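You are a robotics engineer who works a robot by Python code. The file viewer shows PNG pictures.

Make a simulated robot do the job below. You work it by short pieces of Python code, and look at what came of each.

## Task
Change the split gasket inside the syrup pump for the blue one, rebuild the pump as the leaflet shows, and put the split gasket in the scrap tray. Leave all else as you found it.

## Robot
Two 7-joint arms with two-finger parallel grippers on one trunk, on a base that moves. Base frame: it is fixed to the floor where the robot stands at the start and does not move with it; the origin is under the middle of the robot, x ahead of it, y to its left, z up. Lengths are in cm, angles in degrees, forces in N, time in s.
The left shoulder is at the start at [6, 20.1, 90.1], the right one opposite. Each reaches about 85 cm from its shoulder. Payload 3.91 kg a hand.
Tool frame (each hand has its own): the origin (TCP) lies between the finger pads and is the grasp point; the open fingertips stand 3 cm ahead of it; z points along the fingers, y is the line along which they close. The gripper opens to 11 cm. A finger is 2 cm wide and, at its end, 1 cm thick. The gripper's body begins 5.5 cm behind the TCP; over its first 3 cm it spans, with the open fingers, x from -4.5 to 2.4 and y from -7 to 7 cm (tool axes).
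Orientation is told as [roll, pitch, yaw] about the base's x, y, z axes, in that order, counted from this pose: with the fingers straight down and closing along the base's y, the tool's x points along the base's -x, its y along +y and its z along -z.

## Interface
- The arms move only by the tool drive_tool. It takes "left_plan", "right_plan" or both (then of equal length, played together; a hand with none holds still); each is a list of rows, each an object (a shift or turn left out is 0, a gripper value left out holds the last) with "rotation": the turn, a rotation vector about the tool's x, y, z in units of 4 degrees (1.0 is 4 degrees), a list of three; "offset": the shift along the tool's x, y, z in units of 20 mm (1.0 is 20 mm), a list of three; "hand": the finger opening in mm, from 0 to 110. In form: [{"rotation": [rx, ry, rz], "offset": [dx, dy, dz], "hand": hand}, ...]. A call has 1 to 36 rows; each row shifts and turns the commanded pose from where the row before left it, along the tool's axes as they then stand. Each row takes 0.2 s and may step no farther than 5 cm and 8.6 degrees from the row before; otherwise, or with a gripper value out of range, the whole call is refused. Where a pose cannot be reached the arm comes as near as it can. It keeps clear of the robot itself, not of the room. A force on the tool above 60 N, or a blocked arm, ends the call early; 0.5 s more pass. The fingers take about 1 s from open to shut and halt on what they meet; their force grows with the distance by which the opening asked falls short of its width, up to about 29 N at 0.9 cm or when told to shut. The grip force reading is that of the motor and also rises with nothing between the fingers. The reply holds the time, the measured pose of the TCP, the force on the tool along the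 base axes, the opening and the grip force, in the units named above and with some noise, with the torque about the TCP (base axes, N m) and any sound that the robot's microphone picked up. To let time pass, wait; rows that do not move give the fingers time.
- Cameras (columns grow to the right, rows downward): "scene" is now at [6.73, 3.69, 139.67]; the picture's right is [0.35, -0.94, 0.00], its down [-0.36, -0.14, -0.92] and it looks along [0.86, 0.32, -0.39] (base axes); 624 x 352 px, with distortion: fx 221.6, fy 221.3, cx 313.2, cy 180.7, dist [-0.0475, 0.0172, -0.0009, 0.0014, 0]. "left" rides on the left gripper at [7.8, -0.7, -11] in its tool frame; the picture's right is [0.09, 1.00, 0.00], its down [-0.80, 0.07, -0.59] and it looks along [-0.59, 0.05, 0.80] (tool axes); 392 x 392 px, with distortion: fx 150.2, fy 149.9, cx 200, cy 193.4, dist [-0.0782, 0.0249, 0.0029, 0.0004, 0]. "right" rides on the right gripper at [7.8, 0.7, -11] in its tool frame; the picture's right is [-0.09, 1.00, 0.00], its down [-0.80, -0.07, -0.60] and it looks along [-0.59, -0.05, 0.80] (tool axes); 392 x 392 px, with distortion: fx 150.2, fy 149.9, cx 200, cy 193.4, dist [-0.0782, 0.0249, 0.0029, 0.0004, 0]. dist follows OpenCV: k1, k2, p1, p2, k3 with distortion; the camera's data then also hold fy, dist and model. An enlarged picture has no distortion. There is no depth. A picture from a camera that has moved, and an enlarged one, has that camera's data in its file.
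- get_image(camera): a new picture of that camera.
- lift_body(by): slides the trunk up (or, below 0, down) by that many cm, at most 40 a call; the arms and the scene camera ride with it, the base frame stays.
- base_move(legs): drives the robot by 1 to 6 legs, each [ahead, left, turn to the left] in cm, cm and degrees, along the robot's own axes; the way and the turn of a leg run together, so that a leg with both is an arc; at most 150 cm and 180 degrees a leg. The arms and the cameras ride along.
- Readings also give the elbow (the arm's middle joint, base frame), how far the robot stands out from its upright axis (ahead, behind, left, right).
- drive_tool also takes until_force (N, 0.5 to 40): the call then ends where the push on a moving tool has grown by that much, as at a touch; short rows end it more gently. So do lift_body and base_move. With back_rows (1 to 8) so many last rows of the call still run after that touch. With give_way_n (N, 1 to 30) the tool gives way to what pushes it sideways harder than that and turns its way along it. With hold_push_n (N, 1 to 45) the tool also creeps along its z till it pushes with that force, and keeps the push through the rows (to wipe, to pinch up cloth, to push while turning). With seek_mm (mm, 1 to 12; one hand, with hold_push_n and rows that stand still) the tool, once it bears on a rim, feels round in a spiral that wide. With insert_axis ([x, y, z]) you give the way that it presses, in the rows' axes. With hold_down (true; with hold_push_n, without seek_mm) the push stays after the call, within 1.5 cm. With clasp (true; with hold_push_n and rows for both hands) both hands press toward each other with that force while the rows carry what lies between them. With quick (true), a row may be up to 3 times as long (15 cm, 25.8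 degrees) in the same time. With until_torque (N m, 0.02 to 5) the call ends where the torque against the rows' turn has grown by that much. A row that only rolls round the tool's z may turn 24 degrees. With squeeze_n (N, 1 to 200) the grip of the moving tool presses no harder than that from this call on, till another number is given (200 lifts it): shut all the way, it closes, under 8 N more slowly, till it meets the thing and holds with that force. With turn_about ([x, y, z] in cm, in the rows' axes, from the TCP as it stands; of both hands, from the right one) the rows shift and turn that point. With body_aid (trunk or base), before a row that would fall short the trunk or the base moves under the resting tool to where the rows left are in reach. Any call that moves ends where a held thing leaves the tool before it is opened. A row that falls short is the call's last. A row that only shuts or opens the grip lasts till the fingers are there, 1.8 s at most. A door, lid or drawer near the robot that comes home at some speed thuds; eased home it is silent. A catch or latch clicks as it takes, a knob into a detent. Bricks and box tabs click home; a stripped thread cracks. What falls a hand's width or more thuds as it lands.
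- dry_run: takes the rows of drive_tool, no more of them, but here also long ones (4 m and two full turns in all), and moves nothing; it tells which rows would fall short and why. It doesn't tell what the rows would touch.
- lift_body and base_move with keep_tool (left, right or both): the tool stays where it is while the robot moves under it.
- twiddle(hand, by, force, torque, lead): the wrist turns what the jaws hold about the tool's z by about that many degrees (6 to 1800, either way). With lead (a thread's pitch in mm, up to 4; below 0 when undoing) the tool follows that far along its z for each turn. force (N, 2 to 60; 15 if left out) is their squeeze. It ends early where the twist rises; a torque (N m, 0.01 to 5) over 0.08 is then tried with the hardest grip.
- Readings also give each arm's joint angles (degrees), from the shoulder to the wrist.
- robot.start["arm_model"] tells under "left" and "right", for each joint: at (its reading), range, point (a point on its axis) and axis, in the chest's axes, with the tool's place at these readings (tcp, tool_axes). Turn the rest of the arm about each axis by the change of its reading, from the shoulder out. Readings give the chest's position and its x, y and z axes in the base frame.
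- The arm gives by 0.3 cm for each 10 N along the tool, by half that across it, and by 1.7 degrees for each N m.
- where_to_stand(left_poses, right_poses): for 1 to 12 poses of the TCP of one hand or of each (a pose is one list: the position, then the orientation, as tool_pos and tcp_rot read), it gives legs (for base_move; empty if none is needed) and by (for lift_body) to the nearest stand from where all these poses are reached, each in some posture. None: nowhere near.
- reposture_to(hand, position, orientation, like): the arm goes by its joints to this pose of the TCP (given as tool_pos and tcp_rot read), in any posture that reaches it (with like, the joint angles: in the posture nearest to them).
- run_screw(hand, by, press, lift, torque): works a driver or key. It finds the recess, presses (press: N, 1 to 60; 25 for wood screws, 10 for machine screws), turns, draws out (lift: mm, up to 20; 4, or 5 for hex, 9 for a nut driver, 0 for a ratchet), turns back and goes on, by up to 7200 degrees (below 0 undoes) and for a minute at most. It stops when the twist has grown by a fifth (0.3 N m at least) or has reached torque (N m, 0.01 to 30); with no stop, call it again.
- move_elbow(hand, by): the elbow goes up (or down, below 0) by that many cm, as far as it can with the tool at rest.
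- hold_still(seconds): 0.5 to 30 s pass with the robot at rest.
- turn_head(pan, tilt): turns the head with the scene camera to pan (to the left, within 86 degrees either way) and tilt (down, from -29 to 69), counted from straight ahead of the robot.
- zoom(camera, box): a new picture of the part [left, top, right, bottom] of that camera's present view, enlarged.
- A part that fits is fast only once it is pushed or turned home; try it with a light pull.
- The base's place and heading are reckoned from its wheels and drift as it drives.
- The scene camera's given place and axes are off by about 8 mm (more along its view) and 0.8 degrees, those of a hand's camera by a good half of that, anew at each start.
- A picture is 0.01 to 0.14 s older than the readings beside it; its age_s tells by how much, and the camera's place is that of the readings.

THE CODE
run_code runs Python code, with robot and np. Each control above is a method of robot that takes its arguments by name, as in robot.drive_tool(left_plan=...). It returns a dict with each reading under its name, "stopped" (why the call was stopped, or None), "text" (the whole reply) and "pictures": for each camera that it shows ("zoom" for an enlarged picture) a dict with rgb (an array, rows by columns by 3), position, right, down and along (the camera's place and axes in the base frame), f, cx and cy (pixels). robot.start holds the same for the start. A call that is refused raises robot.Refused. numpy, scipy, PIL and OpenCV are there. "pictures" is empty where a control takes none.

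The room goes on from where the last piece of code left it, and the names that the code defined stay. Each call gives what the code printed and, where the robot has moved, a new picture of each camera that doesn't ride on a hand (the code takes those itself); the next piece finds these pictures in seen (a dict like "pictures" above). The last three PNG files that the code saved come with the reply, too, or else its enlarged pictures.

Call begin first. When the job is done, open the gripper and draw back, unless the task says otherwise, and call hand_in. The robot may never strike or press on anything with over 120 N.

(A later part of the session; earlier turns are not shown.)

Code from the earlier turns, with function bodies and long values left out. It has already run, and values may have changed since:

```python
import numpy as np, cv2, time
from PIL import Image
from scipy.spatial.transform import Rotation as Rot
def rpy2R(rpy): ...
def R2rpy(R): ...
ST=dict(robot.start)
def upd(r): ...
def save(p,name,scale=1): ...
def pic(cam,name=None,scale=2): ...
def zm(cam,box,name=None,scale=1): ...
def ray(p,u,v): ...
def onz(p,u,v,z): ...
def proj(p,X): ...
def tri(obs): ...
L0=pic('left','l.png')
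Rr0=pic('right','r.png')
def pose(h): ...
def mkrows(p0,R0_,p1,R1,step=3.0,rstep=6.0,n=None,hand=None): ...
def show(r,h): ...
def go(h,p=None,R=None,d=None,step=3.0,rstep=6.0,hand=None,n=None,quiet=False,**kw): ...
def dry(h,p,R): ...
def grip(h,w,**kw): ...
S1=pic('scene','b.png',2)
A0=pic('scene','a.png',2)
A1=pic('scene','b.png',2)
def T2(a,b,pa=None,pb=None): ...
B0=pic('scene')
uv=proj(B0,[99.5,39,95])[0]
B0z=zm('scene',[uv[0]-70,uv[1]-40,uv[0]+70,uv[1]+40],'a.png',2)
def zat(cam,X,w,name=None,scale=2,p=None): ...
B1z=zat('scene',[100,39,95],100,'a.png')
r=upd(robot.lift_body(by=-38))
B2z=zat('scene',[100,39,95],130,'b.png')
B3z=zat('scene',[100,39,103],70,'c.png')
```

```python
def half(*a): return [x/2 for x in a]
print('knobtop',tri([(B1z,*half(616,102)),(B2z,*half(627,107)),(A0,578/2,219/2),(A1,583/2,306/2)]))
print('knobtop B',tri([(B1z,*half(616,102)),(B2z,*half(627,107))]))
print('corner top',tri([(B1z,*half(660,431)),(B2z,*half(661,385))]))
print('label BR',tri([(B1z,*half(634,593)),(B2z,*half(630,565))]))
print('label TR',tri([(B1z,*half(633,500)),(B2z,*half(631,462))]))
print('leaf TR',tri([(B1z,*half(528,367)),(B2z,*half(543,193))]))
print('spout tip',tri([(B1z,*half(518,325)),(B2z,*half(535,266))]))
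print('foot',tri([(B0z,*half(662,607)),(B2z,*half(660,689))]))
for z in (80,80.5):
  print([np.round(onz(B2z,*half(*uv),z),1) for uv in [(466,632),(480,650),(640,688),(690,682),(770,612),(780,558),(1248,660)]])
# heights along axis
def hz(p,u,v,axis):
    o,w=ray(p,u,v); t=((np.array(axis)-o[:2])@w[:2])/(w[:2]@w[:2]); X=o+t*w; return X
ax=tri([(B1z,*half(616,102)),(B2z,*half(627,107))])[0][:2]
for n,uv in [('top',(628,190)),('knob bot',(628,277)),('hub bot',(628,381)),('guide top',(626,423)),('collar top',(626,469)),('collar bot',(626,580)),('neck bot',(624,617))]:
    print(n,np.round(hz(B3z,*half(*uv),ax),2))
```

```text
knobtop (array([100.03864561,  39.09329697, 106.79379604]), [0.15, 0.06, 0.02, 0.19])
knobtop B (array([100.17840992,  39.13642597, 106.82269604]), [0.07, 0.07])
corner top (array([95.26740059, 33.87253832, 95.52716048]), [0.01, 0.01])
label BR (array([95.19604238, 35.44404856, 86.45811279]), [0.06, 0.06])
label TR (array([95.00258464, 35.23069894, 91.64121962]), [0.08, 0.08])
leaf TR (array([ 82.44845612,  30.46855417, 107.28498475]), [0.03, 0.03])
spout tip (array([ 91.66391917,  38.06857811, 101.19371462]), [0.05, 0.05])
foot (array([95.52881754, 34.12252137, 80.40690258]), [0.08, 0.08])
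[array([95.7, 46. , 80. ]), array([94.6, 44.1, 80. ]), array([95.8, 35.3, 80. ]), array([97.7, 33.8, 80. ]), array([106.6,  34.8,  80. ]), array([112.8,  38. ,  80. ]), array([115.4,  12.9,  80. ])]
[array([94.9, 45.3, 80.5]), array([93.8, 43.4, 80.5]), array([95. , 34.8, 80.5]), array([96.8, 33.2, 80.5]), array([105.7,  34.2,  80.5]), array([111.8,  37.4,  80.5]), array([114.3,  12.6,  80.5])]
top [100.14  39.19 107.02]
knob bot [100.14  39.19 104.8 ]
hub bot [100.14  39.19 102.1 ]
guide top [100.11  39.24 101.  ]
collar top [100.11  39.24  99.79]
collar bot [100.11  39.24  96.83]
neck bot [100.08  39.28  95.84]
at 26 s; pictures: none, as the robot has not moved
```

```python
for h in('left','right'):
    r=robot.where_to_stand(**{h+'_poses':[[100.1,39.1,97,0,0,7.6],[100.1,39.1,113,0,0,7.6]]}); print(h,r['text'])
p=pic('scene')
zm('scene',[215,190,295,235],'a.png',2)
zm('scene',[240,170,320,215],'b.png',2)
upd(robot.turn_head(pan=-5,tilt=-20)); p=pic('scene','c.png',2)
```

```text
left legs: None
by: None
right legs: [[67.5, 120.0, 0.0]]
by: 40.0
at 27 s; pictures: scene, a.png, b.png, c.png
```

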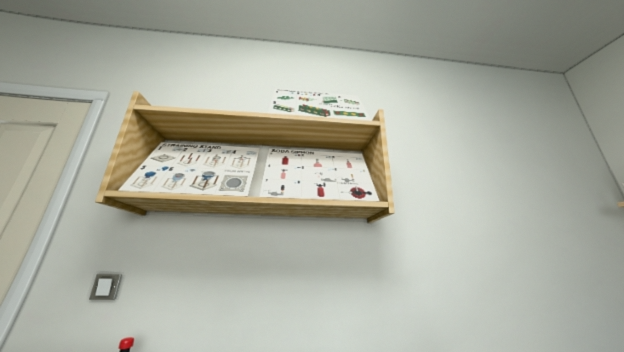

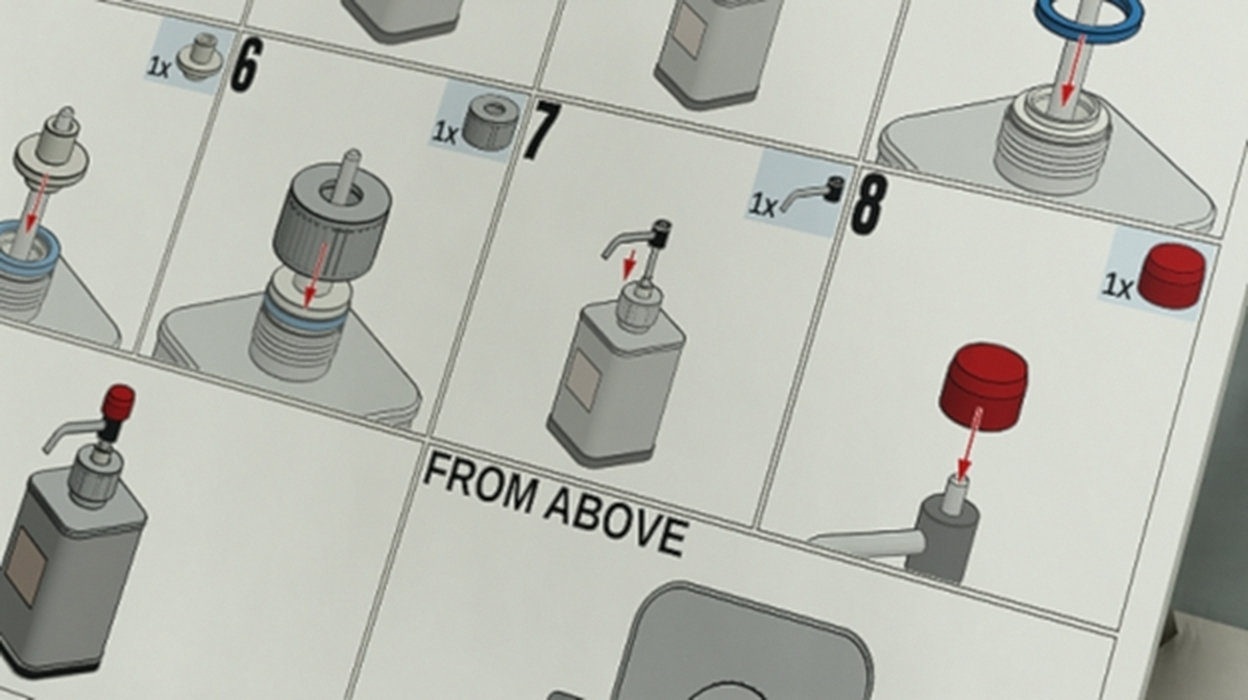

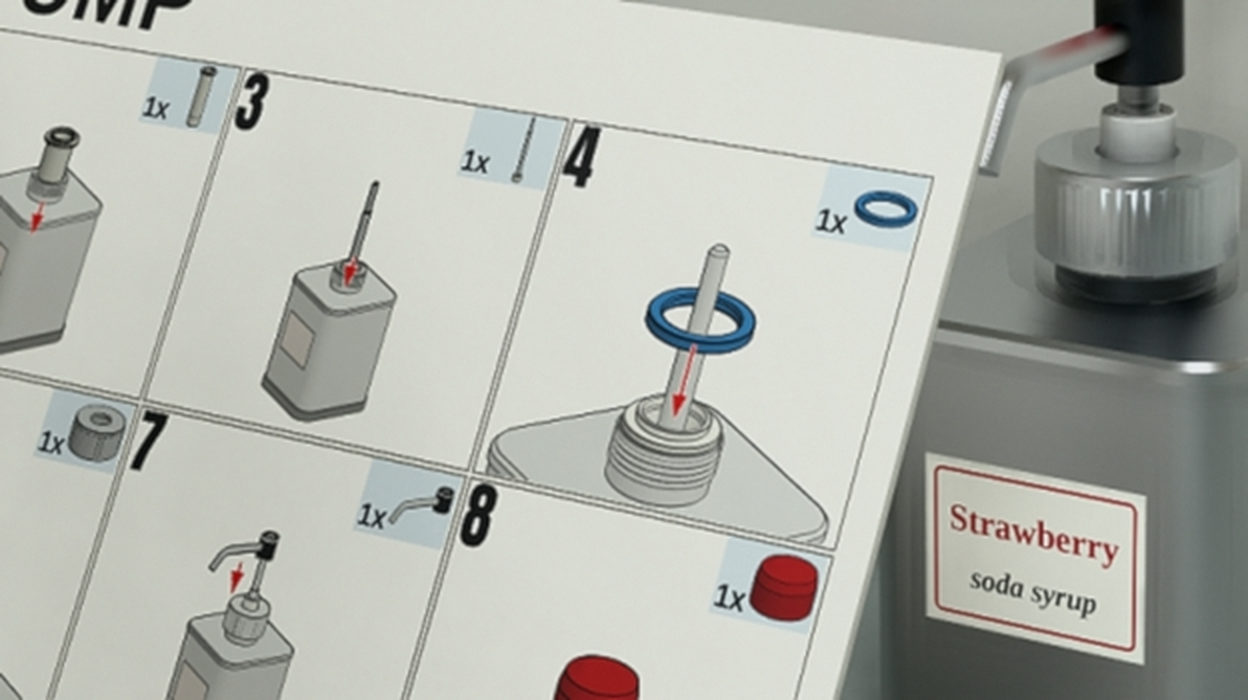

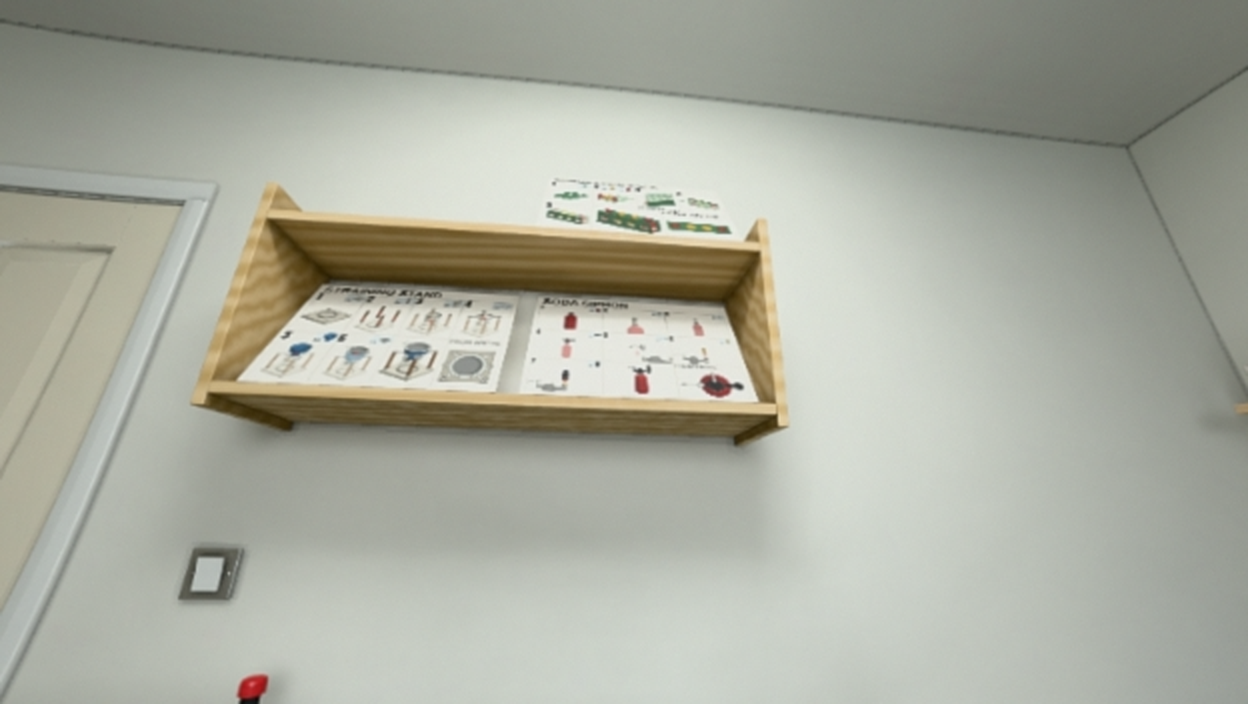

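```python
r=upd(robot.lift_body(by=38)); upd(robot.turn_head(pan=-5,tilt=0)); p=pic('scene')
q=zat('scene',[100,-25,160],150,'a.png')
q=zat('scene',[94,25,160],150,'b.png')
```

```text
at 33 s; pictures: scene, a.png, b.png
```

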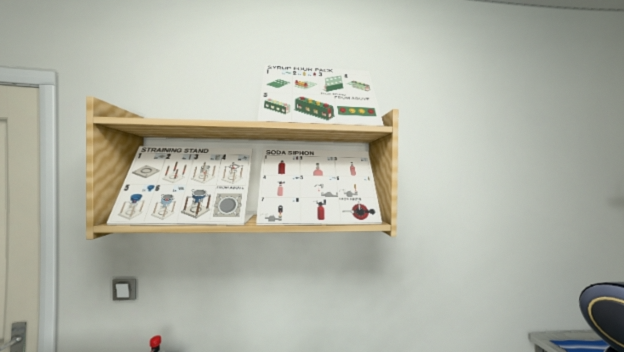

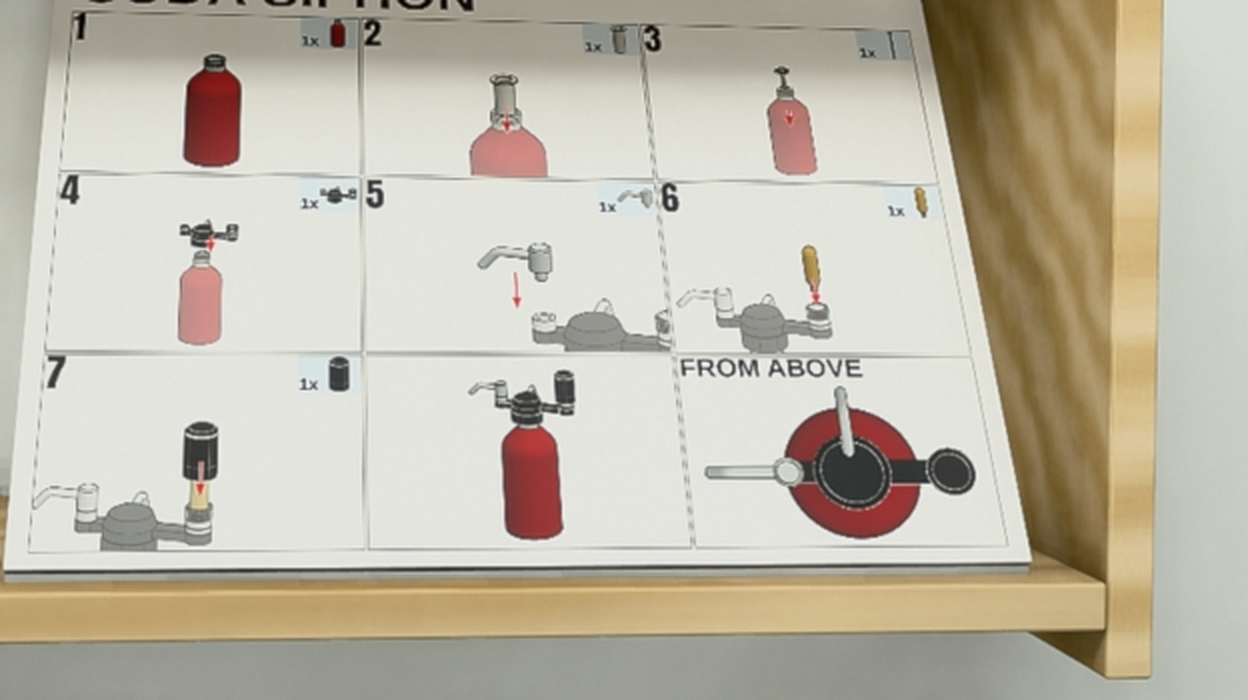

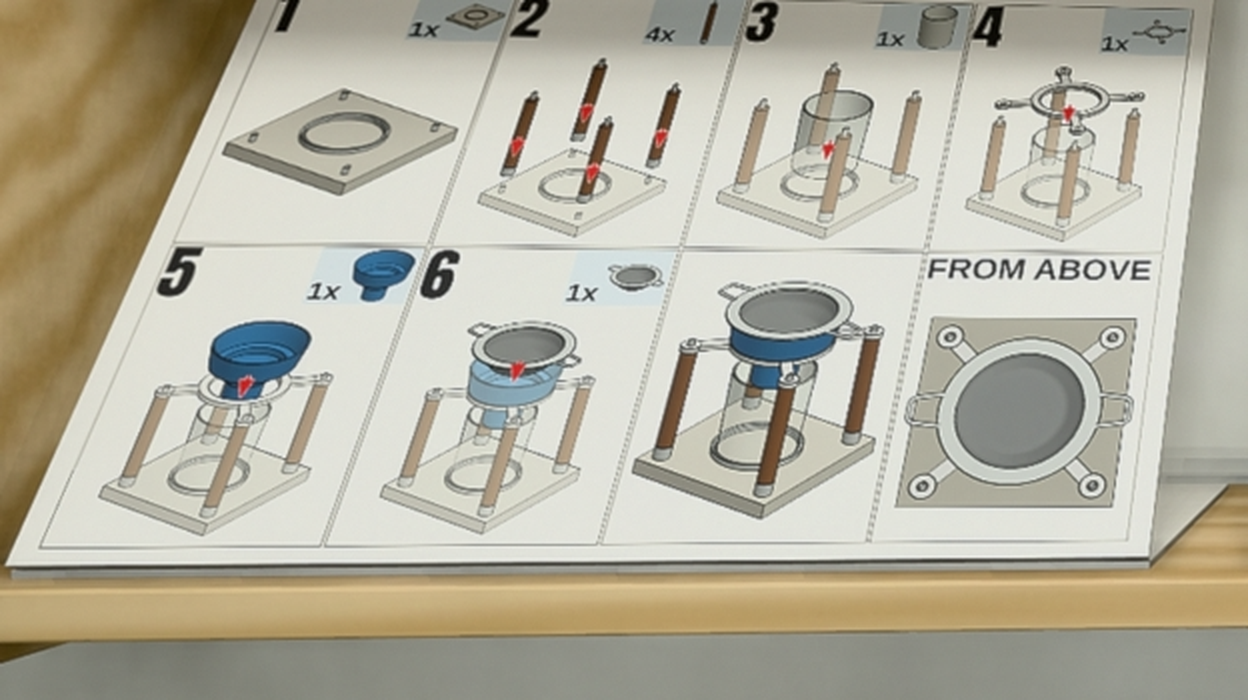

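```python
for z in (10,15,20,25,30):
    print(z,[np.round(onz(Rr0,u/2,v/2,z)[:2]-[-0.22,0.32],1).tolist() for u,v in [(311,70),(316,110),(335,142),(368,157),(410,153),(455,146),(490,122),(506,85),(506,55)]])
    print('  L',[np.round(onz(L0,u/2,v/2,z)[:2]-[-0.22,0.32],1).tolist() for u,v in [(200,105),(215,145),(260,163),(335,167),(370,155),(384,120),(390,10)]])
print(tri([(Rr0,368/2,157/2),(L0,258/2,163/2)]),tri([(Rr0,455/2,146/2),(L0,340/2,167/2)]))
AM=robot.start['arm_model']
def fk(h,q):
    m=AM[h];T=np.eye(4);pts=[]
    for i in range(7):
        a=np.array(m['axis'][i]);a=a/np.linalg.norm(a);p=np.array(m['point'][i])
        pts.append(T[:3,:3]@p+T[:3,3])
        Ri=Rot.from_rotvec(a*np.radians(q[i]-m['at'][i])).as_matrix();Ti=np.eye(4);Ti[:3,:3]=Ri;Ti[:3,3]=p-Ri@p
        T=T@Ti
    return T[:3,:3]@np.array(m['tcp'])+T[:3,3],T[:3,:3]@np.array(m['tool_axes']).T,np.array(pts)
for h in('left','right'):
    p,R,pts=fk(h,ST[h+'_joint angles']);C=np.array(ST['chest axes']).T
    print(C@p+ST['chest position'],ST[h+'_tool_pos'],R2rpy(C@R),np.linalg.norm(pts[3]-pts[1]),np.linalg.norm(pts[5]-pts[3]))
```

```text
10 [[3.4, -26.2], [11.6, -26.8], [19.6, -22.9], [24.3, -13.6], [24.4, -0.7], [23.7, 12.9], [18.7, 23.0], [11.0, 26.8], [5.2, 26.1]]
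  L [[11.6, -30.6], [20.8, -28.8], [24.6, -15.4], [24.2, 8.6], [20.1, 19.7], [11.0, 23.5], [-10.6, 23.8]]
15 [[4.6, -25.2], [12.4, -25.8], [20.0, -22.1], [24.5, -13.2], [24.7, -0.9], [24.0, 12.1], [19.2, 21.8], [11.9, 25.4], [6.3, 24.7]]
  L [[12.2, -28.0], [20.9, -26.2], [24.6, -13.4], [24.2, 9.5], [20.3, 20.1], [11.6, 23.8], [-9.0, 24.1]]
20 [[5.8, -24.2], [13.3, -24.8], [20.5, -21.2], [24.8, -12.7], [24.9, -1.0], [24.3, 11.4], [19.7, 20.6], [12.7, 24.0], [7.4, 23.4]]
  L [[12.7, -25.4], [21.1, -23.7], [24.6, -11.5], [24.2, 10.4], [20.5, 20.5], [12.2, 24.1], [-7.5, 24.3]]
25 [[6.9, -23.2], [14.1, -23.8], [20.9, -20.4], [25.0, -12.3], [25.1, -1.2], [24.6, 10.6], [20.2, 19.4], [13.5, 22.7], [8.5, 22.0]]
  L [[13.3, -22.8], [21.3, -21.2], [24.6, -9.5], [24.2, 11.4], [20.7, 21.0], [12.8, 24.3], [-6.0, 24.6]]
30 [[8.1, -22.3], [14.9, -22.8], [21.4, -19.6], [25.3, -11.9], [25.4, -1.3], [24.8, 9.8], [20.7, 18.2], [14.4, 21.3], [9.6, 20.7]]
  L [[13.9, -20.2], [21.4, -18.6], [24.6, -7.6], [24.3, 12.3], [20.9, 21.4], [13.4, 24.6], [-4.4, 24.9]]
(array([ 24.43792784, -12.61623052,  17.78103539]), [0.0, 0.0]) (array([23.92926164, 11.93666978, 18.22764302]), [0.05, 0.05])
[ 29.88532851  30.06706658 134.3952484 ] [30.05, 30.21, 134.13] [ 0.0407307  -0.08461567  7.34154883] 33.800337405245074 31.207700972317504
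[ 45.5845976  -53.463429   131.96644413] [45.73, -53.26, 131.7] [ 0.21198836 -0.14784283  7.43805883] 33.79458685704186 31.199213046745758
at 33 s; pictures: none, as the robot has not moved
```

```python
from scipy.optimize import least_squares
TH=7.66
nv=np.array([np.cos(np.radians(TH)),np.sin(np.radians(TH)),0]);tv=np.array([-nv[1],nv[0],0])
def W(n,t,z): return n*nv+t*tv+np.array([0,0,z])
def NT(X): X=np.array(X,float); return np.round([X@nv,X@tv,X[2]],2)
def ik(h,p,R,cp,C,q0):
    m=AM[h];lo=np.array(m['range'])[:,0]+2;hi=np.array(m['range'])[:,1]-2
    pl=C.T@(np.array(p)-cp);Rl=C.T@R
    def f(q):
        a,b,_=fk(h,q);return np.r_[a-pl,20*Rot.from_matrix(b.T@Rl).as_rotvec(),0.002*(q-q0)]
    s=least_squares(f,np.clip(q0,lo+.1,hi-.1),bounds=(lo,hi));a,b,pts=fk(h,s.x)
    return s.x,np.linalg.norm(f(s.x)[:6]),(C@pts.T).T+cp
hd=TH-70;C=Rot.from_euler('z',hd,degrees=True).as_matrix();cp=W(26.5,15,114)
q=np.array(ST['left_joint angles'])
for P in [(70,15,120),(104.5,25.4,113),(104.5,25.4,101),(100,5,84),(85,5,84),(93.4,-17.3,86),(73,-10,86)]:
    q,e,pts=ik('left',W(*P),rpy2R([0,0,TH]),cp,C,q);print(P,np.round(q),round(e,2),'elbow',NT(pts[3]),'sh',NT(pts[1]))
# front edge from the nearer picture
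print([NT(onz(B0,u,v,80.2)) for u,v in [(181,235),(300,296),(400,349)]])
```

```text
(70, 15, 120) [ 42. -31.  -4. 115. -16.  81.  25.] 0.0 elbow [ 42.15  28.26 145.22] sh [ 47.4   16.33 114.04]
(104.5, 25.4, 113) [76. 32. -2. 40. -4. 88. -8.] 0.0 elbow [ 73.6   21.22 134.83] sh [ 47.4   16.33 114.04]
(104.5, 25.4, 101) [77. 38. -2. 53. -3. 70. -7.] 0.0 elbow [ 75.43  21.57 132.19] sh [ 47.4   16.33 114.04]
(100, 5, 84) [55. 52. -7. 66. -7. 46. 16.] 0.0 elbow [ 78.51  11.26 126.24] sh [ 47.4   16.33 114.04]
(85, 5, 84) [ 44.  39. -13. 103.  -9.  22.  24.] 0.0 elbow [ 74.32   9.83 133.42] sh [ 47.4   16.33 114.04]
(93.4, -17.3, 86) [ 29.  60. -12.  56.  -7.  54.  40.] 0.0 elbow [ 74.08  -1.26 125.04] sh [ 47.4   16.33 114.04]
(73, -10, 86) [  9.  44. -23. 110.  -8.  20.  53.] 0.0 elbow [ 66.39  -1.31 135.73] sh [ 47.4   16.33 114.04]
[array([55.94, 65.28, 80.2 ]), array([54.35,  1.62, 80.2 ]), array([ 52.34, -33.4 ,  80.2 ])]
at 33 s; pictures: none, as the robot has not moved
```

```python
def base_to(n,t,hd):
    x,y,h=ST['robot x, y, heading'];G=W(n,t,0)[:2]-[x,y]
    c,s=np.cos(np.radians(h)),np.sin(np.radians(h))
    legs=[[float(c*G[0]+s*G[1]),float(-s*G[0]+c*G[1]),0.0]]
    if abs(hd-h)>0.5: legs.append([0,0,float(hd-h)])
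    r=upd(robot.base_move(legs=legs)); print(r['stopped'],r['robot x, y, heading'],NT(r['robot x, y, heading'][:2]+[0]),r['stands out']); return r
go('left',W(38,16,124),[0,0,TH])
r=base_to(17,15,TH-70)
upd(robot.turn_head(pan=65,tilt=50)); p=pic('scene','a.png',2)
print(NT(ST['left_tool_pos']),ST['left_tcp_rot'],ST['left_joint angles'],NT(ST['left_elbow']))
```

```text
left pos [35.45, 21.18, 123.89] rot [0.0, 0.1, 7.3] F [0.3, 0.1, -0.2] T [0.02, -0.03, -0.01] w 10.99 gf 0.0 | stop: None
    ["left joints allow a turn about the tool's z of: [180.0, -250.0]"]
None [15.54, 18.05, -62.4] [17.81 15.82  0.  ] [29.4, 28.7, 47.1, 42.9]
[ 63.42   6.84 124.06] [0.0, 0.1, -62.5] [14.1, -19.2, -5.5, 98.7, -20.7, 93.3, -21.9] [ 42.71  30.1  142.7 ]
at 43 s; pictures: scene, a.png
```

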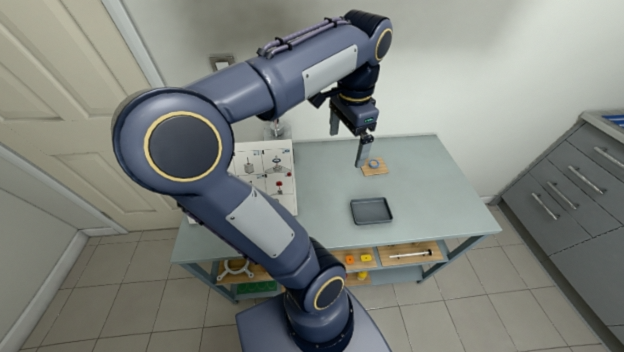

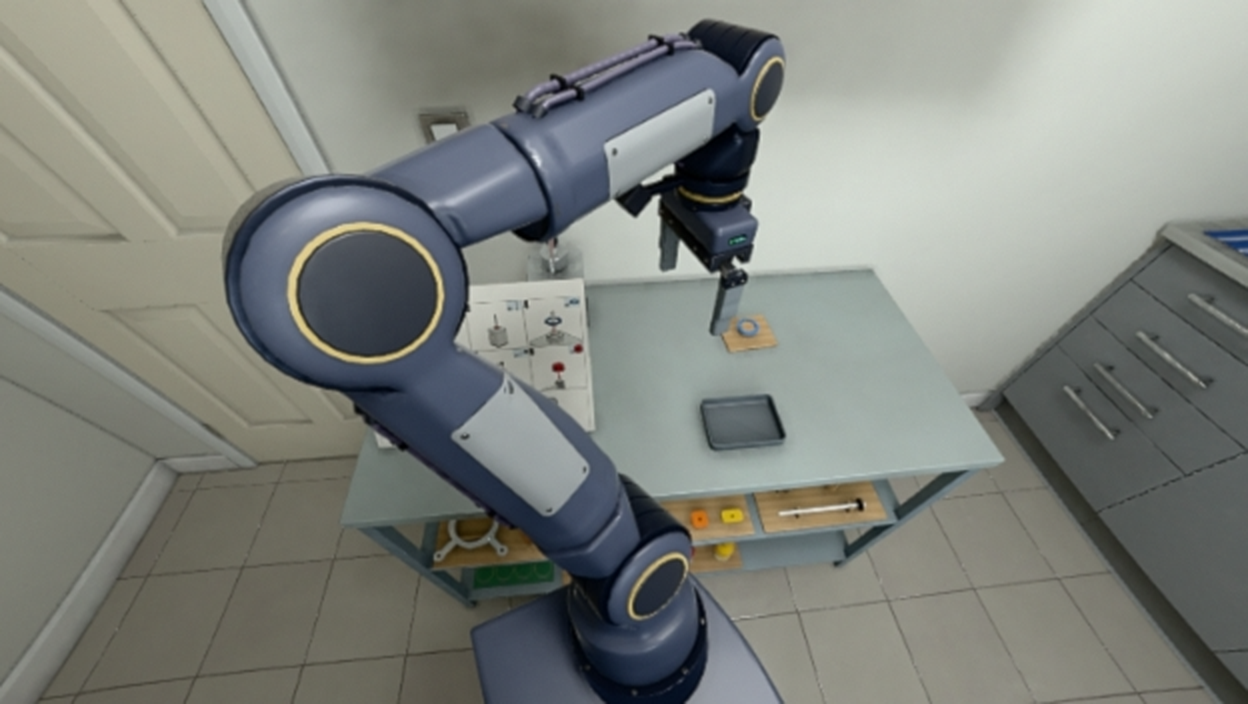

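```python
print([NT(onz(p,u/2,v/2,80.2)) for u,v in [(342,525),(1003,461),(873,269),(748,327)]])
r=base_to(26.3,15,TH-70)
go('left',W(82,4,113),[0,0,TH])
print(NT(ST['left_tool_pos']),ST['left_joint angles'],NT(ST['left_elbow']),ST['chest position'])
Lp=pic('left','a.png',2)
```

```text
[array([55.71, 65.36, 80.2 ]), array([ 57.32, -58.15,  80.2 ]), array([116.36, -58.83,  80.2 ]), array([ 97.17, -17.96,  80.2 ])]
None [23.4, 18.07, -62.4] [25.6  14.79  0.  ] [29.4, 28.7, 47.2, 42.8]
left pos [80.82, 15.12, 113.17] rot [0.0, 0.1, 8.0] F [0.3, 0.1, 0.8] T [-0.05, -0.02, 0.03] w 10.99 gf 0.0 | stop: None
    ["left joints allow a turn about the tool's z of: [200.0, -130.0]"]
[ 82.11   4.21 113.17] [27.6, -1.0, -12.7, 97.3, -16.2, 71.1, 33.7] [ 57.41  20.31 143.6 ] [23.72, 18.2, 111.68]
at 47 s; pictures: scene, a.png
```

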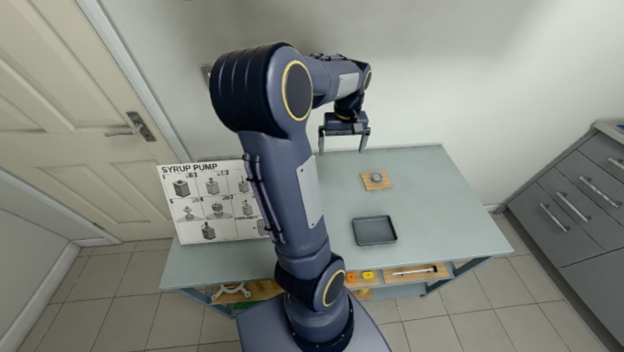

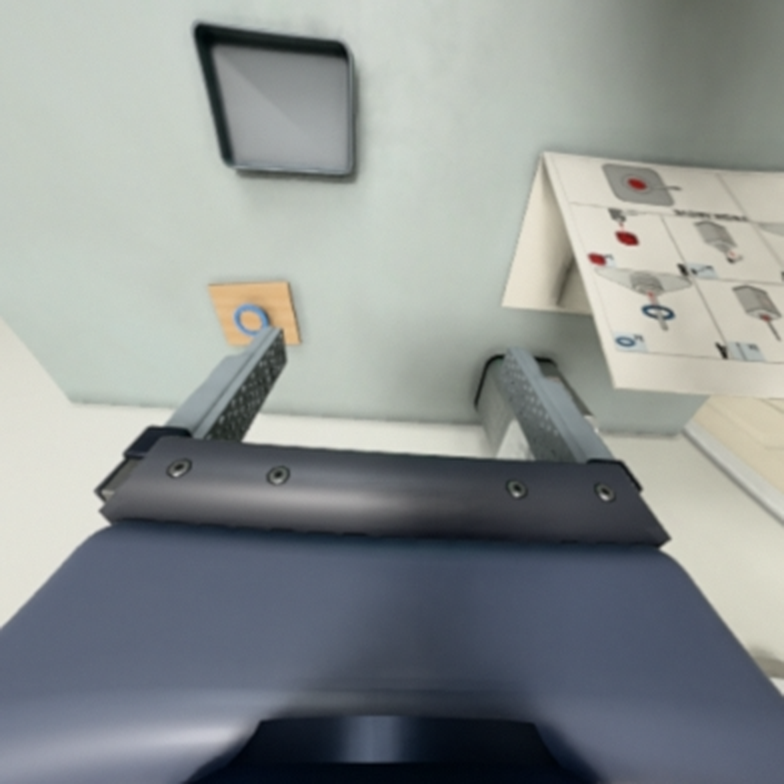

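```python
upd(robot.lift_body(by=2.3))
def rep(h='left'): print(NT(ST[h+'_tool_pos']),ST[h+'_tcp_rot'],ST[h+'_joint angles'],'elb',NT(ST[h+'_elbow']),'chest',NT(ST['chest position']))
go('left',W(98,8,114),[0,0,TH]); rep()
La=pic('left','a.png',2)
go('left',W(101,25.4,114),[0,0,TH]); rep()
Lb=pic('left','b.png',2)
```

```text
left pos [96.05, 21.09, 114.23] rot [0.0, -0.1, 7.4] F [0.3, 0.4, -0.3] T [0.01, 0.02, -0.03] w 10.99 gf 0.0 | stop: None
    ["left joints allow a turn about the tool's z of: [190.0, -170.0]"]
[ 98.     8.1  114.23] [0.0, -0.1, 7.4] [42.4, 21.9, -19.7, 62.4, -2.7, 79.3, 10.3] elb [ 67.96  13.94 140.65] chest [ 26.01  14.89 114.07]
left pos [96.66, 38.49, 114.04] rot [-0.2, -0.1, 7.9] F [0.7, 0.3, -0.7] T [-0.04, 0.01, 0.0] w 10.99 gf 0.0 | stop: None
    ["left joints allow a turn about the tool's z of: [170.0, -200.0]"]
[100.93  25.26 114.04] [-0.2, -0.1, 7.9] [65.5, 25.9, -22.1, 52.0, 7.6, 83.7, -13.1] elb [ 70.8   18.11 137.88] chest [ 26.01  14.92 114.07]
at 52 s; pictures: scene, a.png, b.png
```

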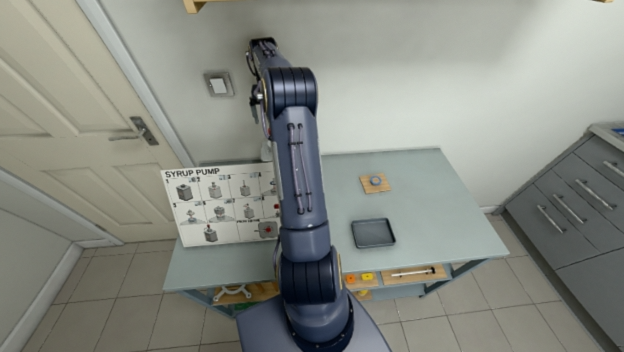

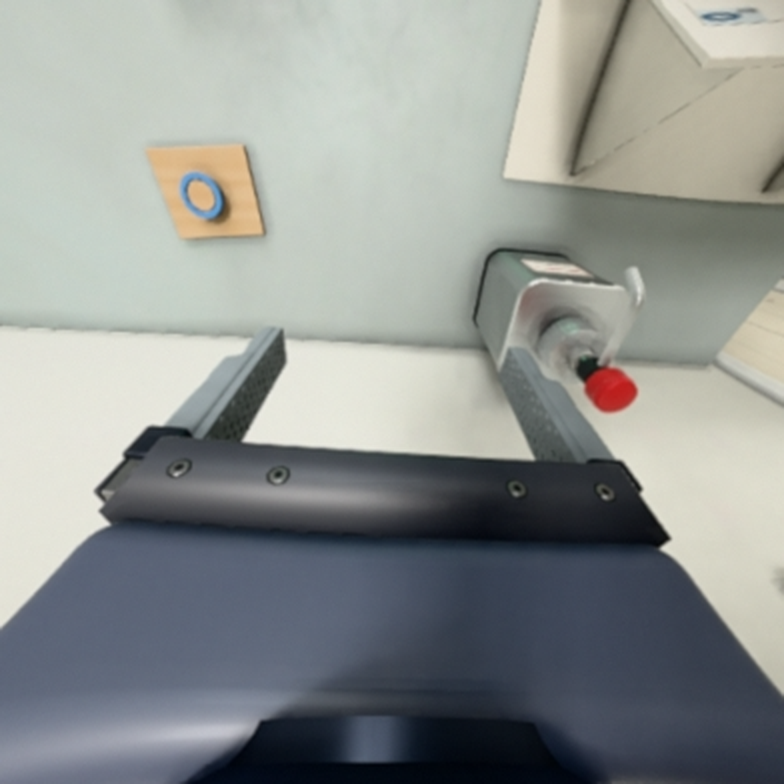

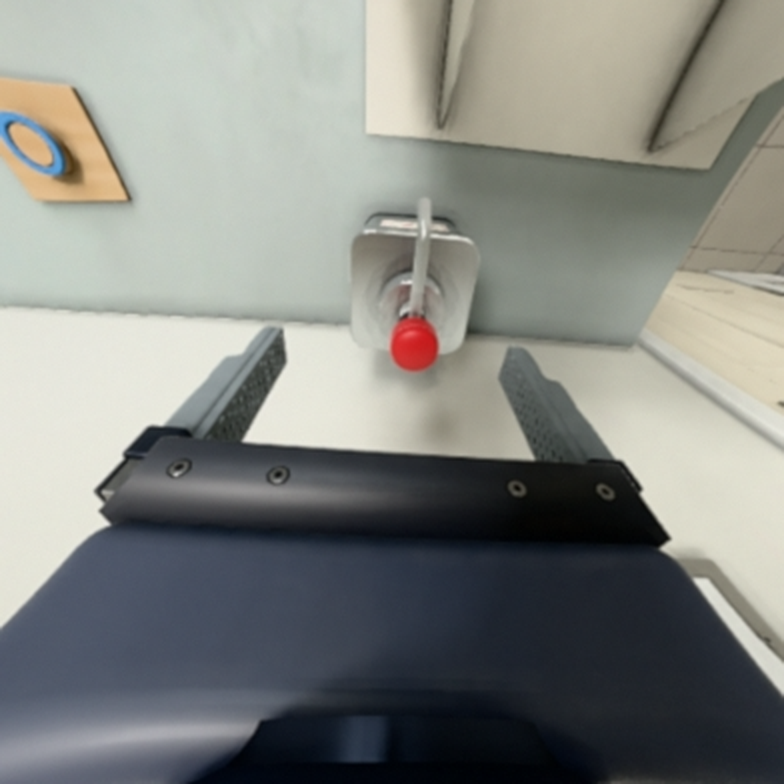

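```python
def redmask(p):
    a=p['rgb'].astype(float);return ((a[...,0]-np.maximum(a[...,1],a[...,2]))/(a.sum(2)+30)>0.2)
def bluemask(p):
    a=p['rgb'].astype(float);return ((a[...,2]-a[...,0])/(a.sum(2)+30)>0.10)
def blob(m):
    m=cv2.morphologyEx(m.astype(np.uint8),cv2.MORPH_OPEN,np.ones((3,3),np.uint8))
    cs,_=cv2.findContours(m,cv2.RETR_EXTERNAL,cv2.CHAIN_APPROX_NONE);return max(cs,key=cv2.contourArea)[:,0].astype(float)
def cen(m): return blob(m).mean(0)
print(NT(tri([(La,611/2,388/2),(Lb,414/2,344/2)])[0]))
KN=tri([(La,611/2,388/2),(Lb,414/2,344/2)])[0]
def snap(h,X,w,name=None,scale=2):
    q=zat(h,X,w,name,scale); r=robot.hold_still(seconds=0.5); upd(r); q['tool']=pose(h); return q
def montage(ps,name,cols=3,s=1):
    ims=[np.asarray(p['rgb'] if isinstance(p,dict) else p).astype(np.uint8) for p in ps]
    ims=[cv2.resize(i,(int(392*s),int(392*s)),interpolation=cv2.INTER_CUBIC) for i in ims]
    while len(ims)%cols: ims.append(ims[0]*0)
    Image.fromarray(np.vstack([np.hstack(ims[i:i+cols]) for i in range(0,len(ims),cols)])).save(name)
KD=[]
for dn,dt,z,yaw in [(0,0,113,0),(0,0,113,45),(0,0,113,80),(0,0,113,-45),(0,0,113,-80),(0,-7,114,-20),(-2,6,114,0),(3,0,113,0),(0,0,119,0)]:
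    go('left',W(104.3+dn,25.6+dt,z),[0,0,TH+yaw],quiet=True); robot.hold_still(seconds=0.5)
    KD.append(snap('left',KN,70)); rep()
montage(KD,'a.png')
```

```text
[103.46  26.4  105.51]
[104.41  25.52 112.82] [0.3, 0.1, 7.4] [68.5, 34.0, -21.4, 39.4, 9.6, 88.1, -13.2] elb [ 73.71  18.56 134.42] chest [ 26.06  14.92 113.96]
[104.39  25.71 112.99] [0.1, 0.2, 52.6] [66.7, 34.8, -27.7, 38.4, 14.5, 89.5, 30.3] elb [ 74.43  17.62 134.05] chest [ 26.06  14.92 113.96]
[104.16  25.63 112.99] [-0.3, 0.0, 87.8] [64.3, 34.7, -32.8, 40.1, 17.7, 88.5, 64.1] elb [ 74.1   17.19 134.37] chest [ 26.06  14.92 113.96]
[104.39  25.53 113.08] [-0.2, 0.1, -37.5] [71.7, 33.5, -13.9, 38.8, 5.0, 88.6, -56.3] elb [ 73.56  19.58 134.59] chest [ 26.06  14.93 113.96]
[104.34  25.6  112.97] [-0.2, -0.1, -72.3] [73.8, 33.2, -8.8, 38.8, 1.6, 88.5, -90.0] elb [ 73.24  20.35 134.53] chest [ 26.06  14.93 113.96]
[104.32  18.73 113.92] [0.5, -0.1, -12.4] [61.0, 31.9, -18.2, 41.9, 4.0, 87.5, -24.2] elb [ 72.8   16.31 135.69] chest [ 26.06  14.9  113.96]
[102.2   31.53 114.14] [-0.2, -0.1, 7.8] [75.9, 31.2, -20.9, 41.2, 11.5, 88.8, -20.1] elb [ 72.72  20.96 135.35] chest [ 26.05  14.94 113.96]
[107.19  25.63 112.98] [-0.1, 0.1, 7.7] [72.7, 43.4, -19.8, 20.1, 12.0, 97.6, -11.1] elb [ 76.9   19.8  129.45] chest [ 26.07  14.93 113.96]
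[104.48  25.47 118.76] [-0.1, 0.2, 7.7] [70.9, 35.4, -20.5, 25.0, 10.5, 100.8, -11.8] elb [ 74.42  19.23 133.68] chest [ 26.06  14.92 113.96]
at 77 s; pictures: scene, a.png
```

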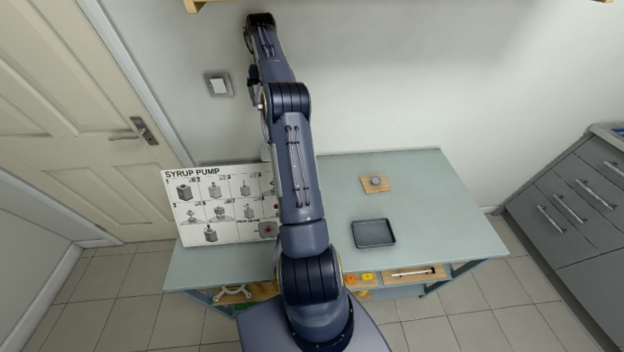

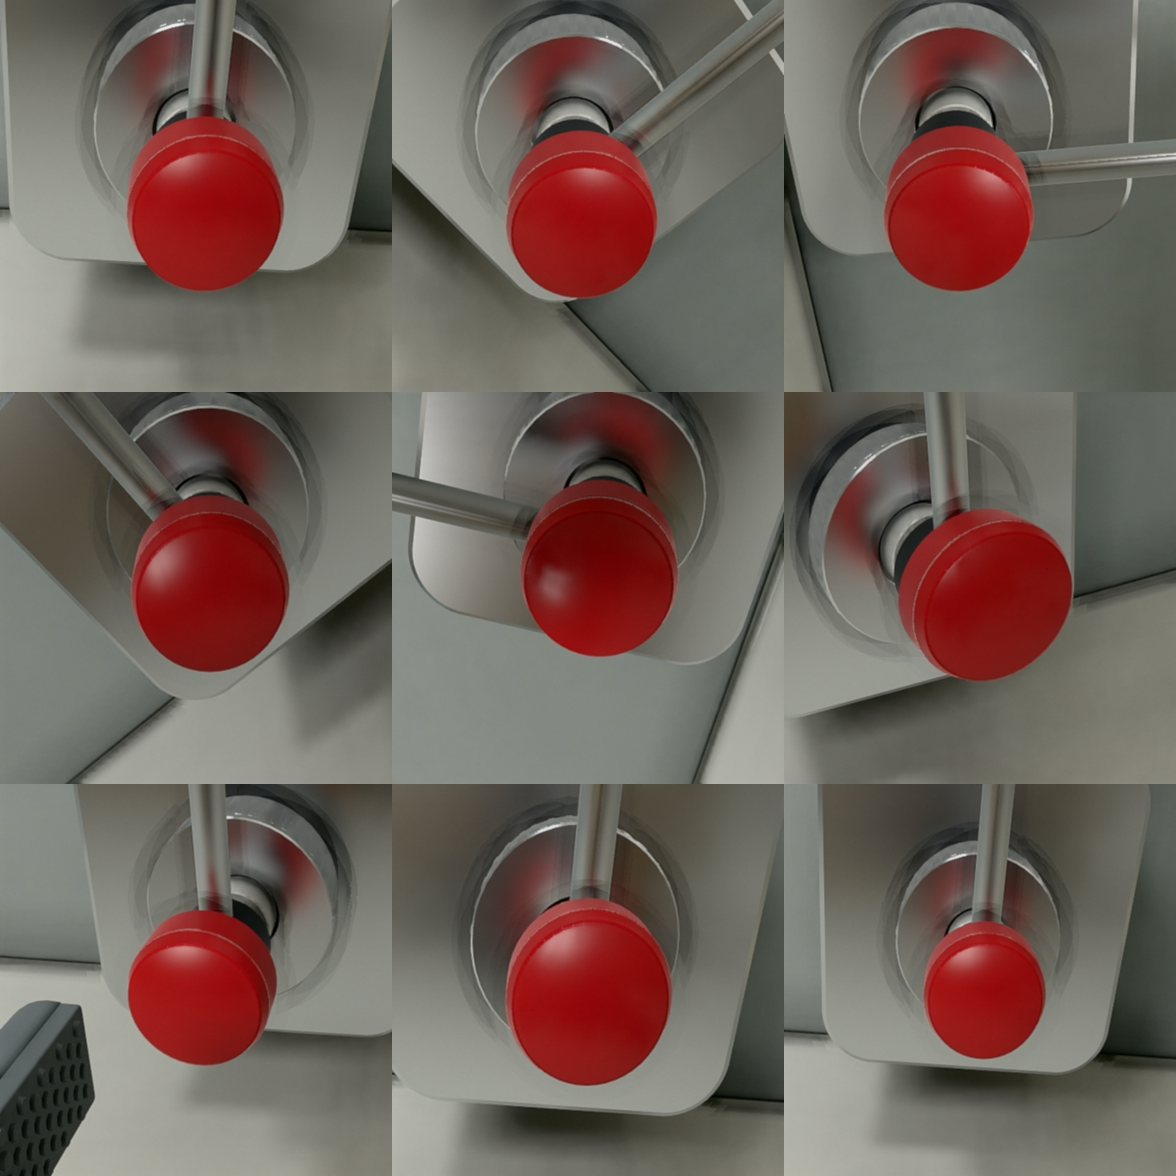

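```python
BG=tri([(La,202/2,196/2),(Lb,31/2,145/2),(Lp,252/2,320/2)]);print(NT(BG[0]),BG[1]);BG=BG[0]
go('left',W(98,0,113),[0,0,TH],quiet=True)
b=NT(BG);GD=[]
for dn,dt,z,yaw in [(0,0,102,0),(0,0,91,0),(0,0,91,50),(0,0,91,-45),(0,0,91,-90),(0,7,92,-20),(-4,0,92,0),(3,0,91,0),(0,-4,91,0)]:
    go('left',W(b[0]+dn,b[1]+dt,z),[0,0,TH+yaw],quiet=True); robot.hold_still(seconds=0.5)
    GD.append(snap('left',BG,80)); rep()
montage(GD,'a.png')
```

```text
[ 93.91 -16.57  83.49] [0.21, 0.17, 0.22]
[ 93.92 -16.46 101.73] [0.1, -0.4, 7.8] [22.2, 44.9, -19.0, 55.7, -3.5, 69.1, 36.6] elb [ 70.41   1.   133.49] chest [ 25.99  14.82 113.97]
[ 93.83 -16.5   91.2 ] [0.1, -0.2, 7.2] [26.0, 54.5, -18.1, 57.1, -2.2, 57.8, 35.5] elb [ 72.43  -1.01 128.41] chest [ 25.99  14.81 113.97]
[ 93.97 -16.63  90.95] [0.3, 0.1, 57.6] [22.0, 56.7, -28.1, 56.0, 8.3, 58.8, 80.7] elb [ 71.1   -2.9  127.74] chest [ 25.99  14.81 113.97]
[ 93.84 -16.54  90.95] [0.0, 0.0, -36.8] [30.0, 54.0, -9.5, 57.0, -10.2, 58.0, -4.6] elb [ 73.39   0.53 127.84] chest [ 25.99  14.82 113.97]
[ 94.02 -16.6   91.02] [0.1, 0.0, -82.6] [34.2, 53.8, -0.6, 56.7, -18.5, 59.1, -46.7] elb [ 74.57   2.31 127.31] chest [ 26.    14.82 113.97]
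[93.93 -9.54 91.97] [0.1, 0.2, -12.4] [31.7, 46.3, -15.6, 69.2, -4.6, 52.4, 11.1] elb [ 72.96   3.38 131.65] chest [ 25.99  14.83 113.97]
[ 90.   -16.43  91.74] [-0.1, -0.1, 8.0] [20.6, 49.7, -21.1, 68.3, -0.9, 52.5, 37.8] elb [ 69.99  -1.2  131.35] chest [ 25.98  14.81 113.97]
[ 96.8  -16.65  91.21] [0.0, 0.1, 7.6] [28.3, 58.8, -19.4, 47.1, 0.7, 63.1, 32.8] elb [ 73.25  -1.33 125.61] chest [ 26.    14.81 113.97]
[ 93.88 -20.4   91.06] [0.0, 0.1, 7.6] [23.6, 59.9, -19.9, 48.0, 0.3, 62.6, 37.6] elb [ 71.82  -3.22 125.75] chest [ 25.98  14.8  113.97]
at 105 s; pictures: scene, a.png
```

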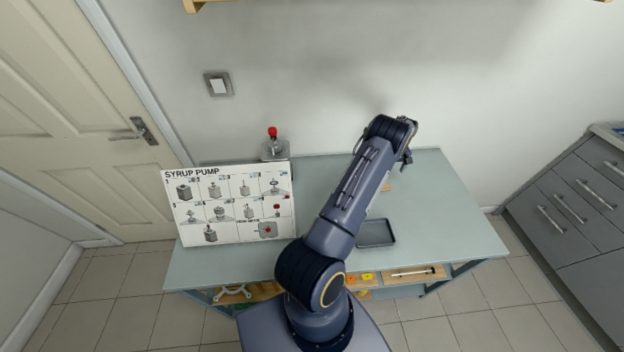

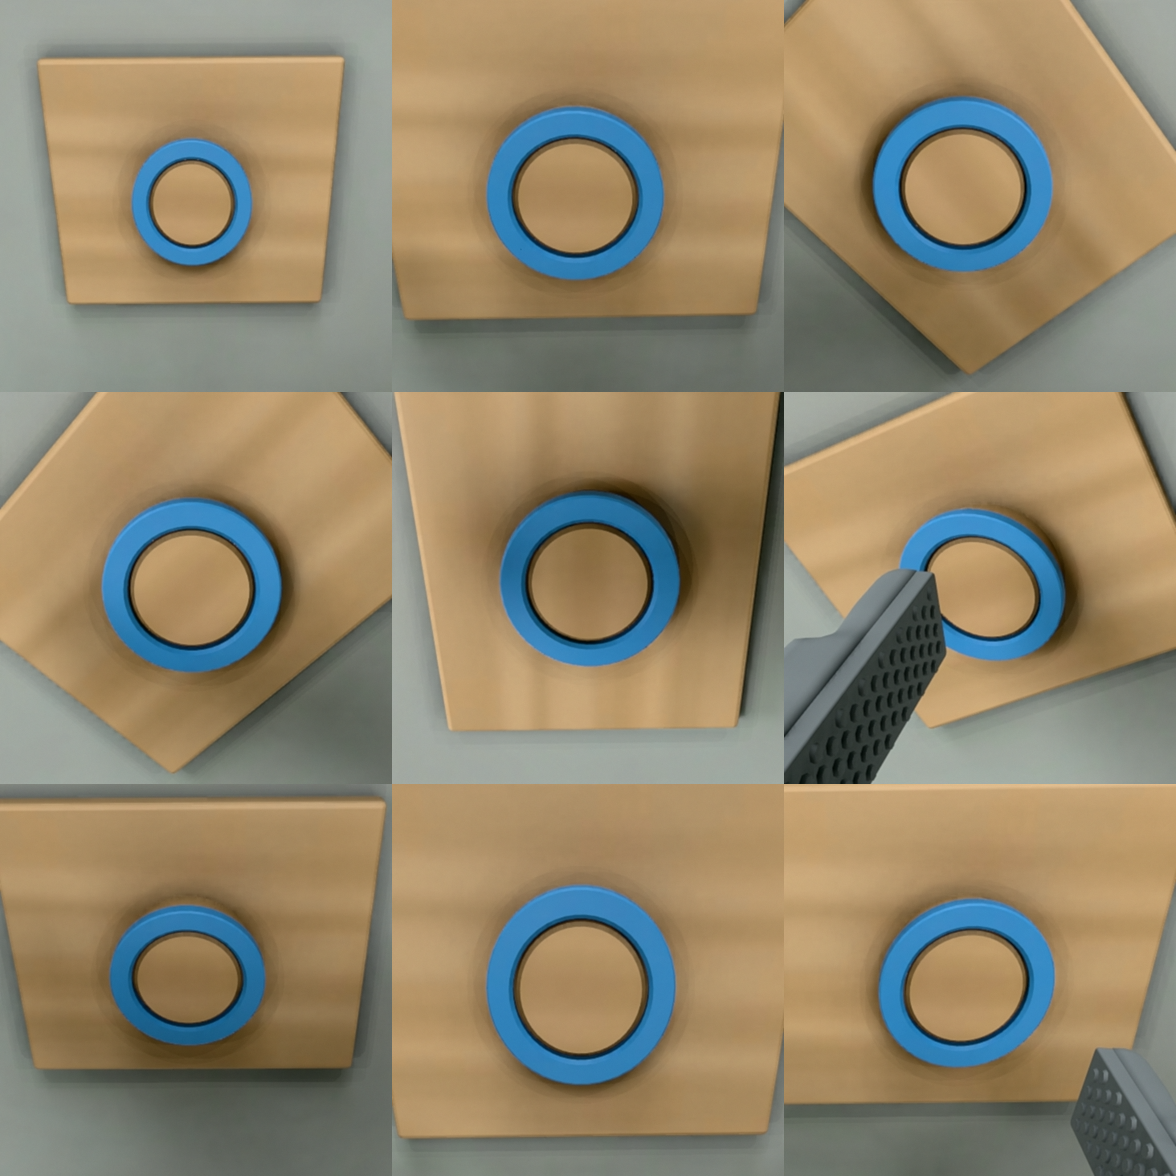

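```python
def corr(p,c):
    q=dict(p);M=np.stack([p['right'],p['down'],p['along']],1).astype(float)
    q['position']=np.array(p['position'])+M@c[:3];M2=M@Rot.from_rotvec(np.radians(c[3:6])).as_matrix()
    q['right'],q['down'],q['along']=M2.T;return q
ang=np.linspace(0,2*np.pi,120,endpoint=False)
def circ(c,r,z,ax=None): return np.stack([c[0]+r*np.cos(ang),c[1]+r*np.sin(ang),z+0*ang],1)
DIRS=np.stack([np.cos(ang[::5]),np.sin(ang[::5])],1)
def sup(pts): return (pts@DIRS.T).max(0)
def redmask(p):
    a=p['rgb'].astype(float);return ((a[...,0]-np.maximum(a[...,1],a[...,2]))/(a.sum(2)+30)>0.3)
KS=[sup(blob(redmask(p)))+0.5 for p in KD]
GI=[0,1,2,3,4,6,7,8];GS=[sup(blob(bluemask(GD[i])))+0.5 for i in GI]
def res(x,pr=False):
    c=x[:6];out=[]
    for p,s in zip(KD,KS):
        e=sup(proj(corr(p,c),np.vstack([circ(x[6:8],x[8],x[9]),circ(x[6:8],x[8],x[9]+x[10]*0.6),circ(x[6:8],x[11],x[9]+x[10])])))-s;out.append(e)
    for i,s in zip(GI,GS):
        e=sup(proj(corr(GD[i],c),np.vstack([circ(x[12:14],x[14],x[15]),circ(x[12:14],x[14],x[15]+x[16])])))-s;out.append(e)
    if pr: print([round(float(np.sqrt((e**2).mean())),1) for e in out])
    return np.r_[np.concatenate(out)/4,c[:3]/0.4,c[3:]/0.45]
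x0=np.r_[np.zeros(6),KN[:2],1.8,104.6,2.2,1.7,BG[:2],2.3,83,0.5]
s=least_squares(res,x0);x=s.x;res(x,True)
print(np.round(x,2));CL=x[:6].copy()
print('knob',NT([x[6],x[7],x[9]]),'ring',NT([x[12],x[13],x[15]]))
for p in KD[:3]+GD[:2]:
    t,R=p['tool'];print(np.round(R.T@(p['position']-t),2),np.round(R.T@p['along'],3),np.round(R.T@(corr(p,CL)['position']-t),2))
```

```text
[5.8, 1.8, 8.0, 2.0, 6.3, 3.6, 5.1, 3.4, 1.9, 0.7, 1.5, 3.5, 0.7, 1.0, 0.7, 2.4, 2.3]
[  0.15   0.18   0.15   0.49   0.27  -0.24  99.17  40.38   1.73 104.53
   1.81   1.66  95.55  -3.89   2.49  82.76   0.35]
knob [103.67  26.8  104.53] ring [ 94.18 -16.6   82.76]
[  7.87  -0.57 -10.94] [-0.592  0.053  0.804] [  7.66  -0.4  -10.93]
[  7.71  -0.61 -11.08] [-0.593  0.054  0.804] [  7.49  -0.44 -11.07]
[  7.7   -0.77 -11.  ] [-0.592  0.054  0.804] [  7.48  -0.61 -10.98]
[  7.82  -0.68 -11.21] [-0.59   0.052  0.805] [  7.6   -0.51 -11.19]
[  7.72  -0.74 -11.07] [-0.592  0.054  0.804] [  7.5   -0.58 -11.06]
at 105 s; pictures: none, as the robot has not moved
```

```python
for i in range(6):
    r=robot.hold_still(seconds=0.5);p=zat('left',BG,80);print(r['left_tool_pos'],r['left_tcp_rot'],r['left_joint angles'],p['position'],p['along'],np.round(cen(bluemask(p)),1),p['cx'],p['cy'],r['chest position'])
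e=res(x)[:17*24].reshape(17,24)*4
print(np.round(e@DIRS/12,1).tolist())
```

```text
[95.76, -7.7, 91.06] [0.0, 0.1, 7.6] [23.6, 59.9, -19.9, 48.0, 0.3, 62.6, 37.6] [ 88.11  -9.43 102.03] [ 0.5818  0.128  -0.8032] [181.5 198.6] 53.8 360.7 [23.78, 18.13, 113.97]
[95.76, -7.7, 91.06] [0.0, 0.1, 7.6] [23.6, 59.9, -19.9, 48.0, 0.3, 62.6, 37.6] [ 88.11  -9.43 102.03] [ 0.5818  0.128  -0.8032] [181.5 198.6] 53.8 360.7 [23.78, 18.13, 113.97]
[95.76, -7.7, 91.06] [0.0, 0.1, 7.6] [23.6, 59.9, -19.9, 48.0, 0.3, 62.6, 37.6] [ 88.11  -9.43 102.03] [ 0.5818  0.128  -0.8032] [181.5 198.6] 53.8 360.7 [23.78, 18.13, 113.97]
[95.76, -7.7, 91.06] [0.0, 0.1, 7.6] [23.6, 59.9, -19.9, 48.0, 0.3, 62.6, 37.6] [ 88.11  -9.43 102.03] [ 0.5818  0.128  -0.8032] [181.5 198.6] 53.8 360.7 [23.78, 18.13, 113.97]
[95.76, -7.7, 91.06] [0.0, 0.1, 7.6] [23.6, 59.9, -19.9, 48.0, 0.3, 62.6, 37.6] [ 88.11  -9.43 102.03] [ 0.5818  0.128  -0.8032] [181.5 198.6] 53.8 360.7 [23.78, 18.13, 113.97]
[95.76, -7.7, 91.06] [0.0, 0.1, 7.6] [23.6, 59.9, -19.9, 48.0, 0.3, 62.6, 37.6] [ 88.11  -9.43 102.03] [ 0.5818  0.128  -0.8032] [181.5 198.6] 53.8 360.7 [23.78, 18.13, 113.97]
[[-1.6, 5.6], [0.4, 0.3], [1.1, -7.4], [-0.7, -0.0], [-6.1, -1.0], [2.4, 2.3], [4.4, 1.3], [3.6, -1.5], [-1.9, 0.4], [-0.7, -0.5], [2.1, -0.1], [-0.6, 4.9], [0.5, 0.6], [1.4, 0.1], [-0.6, -0.2], [-2.6, -2.2], [-1.5, -2.9]]
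at 108 s; pictures: scene, 176_zoom.png, 179_zoom.png, 182_zoom.png
```

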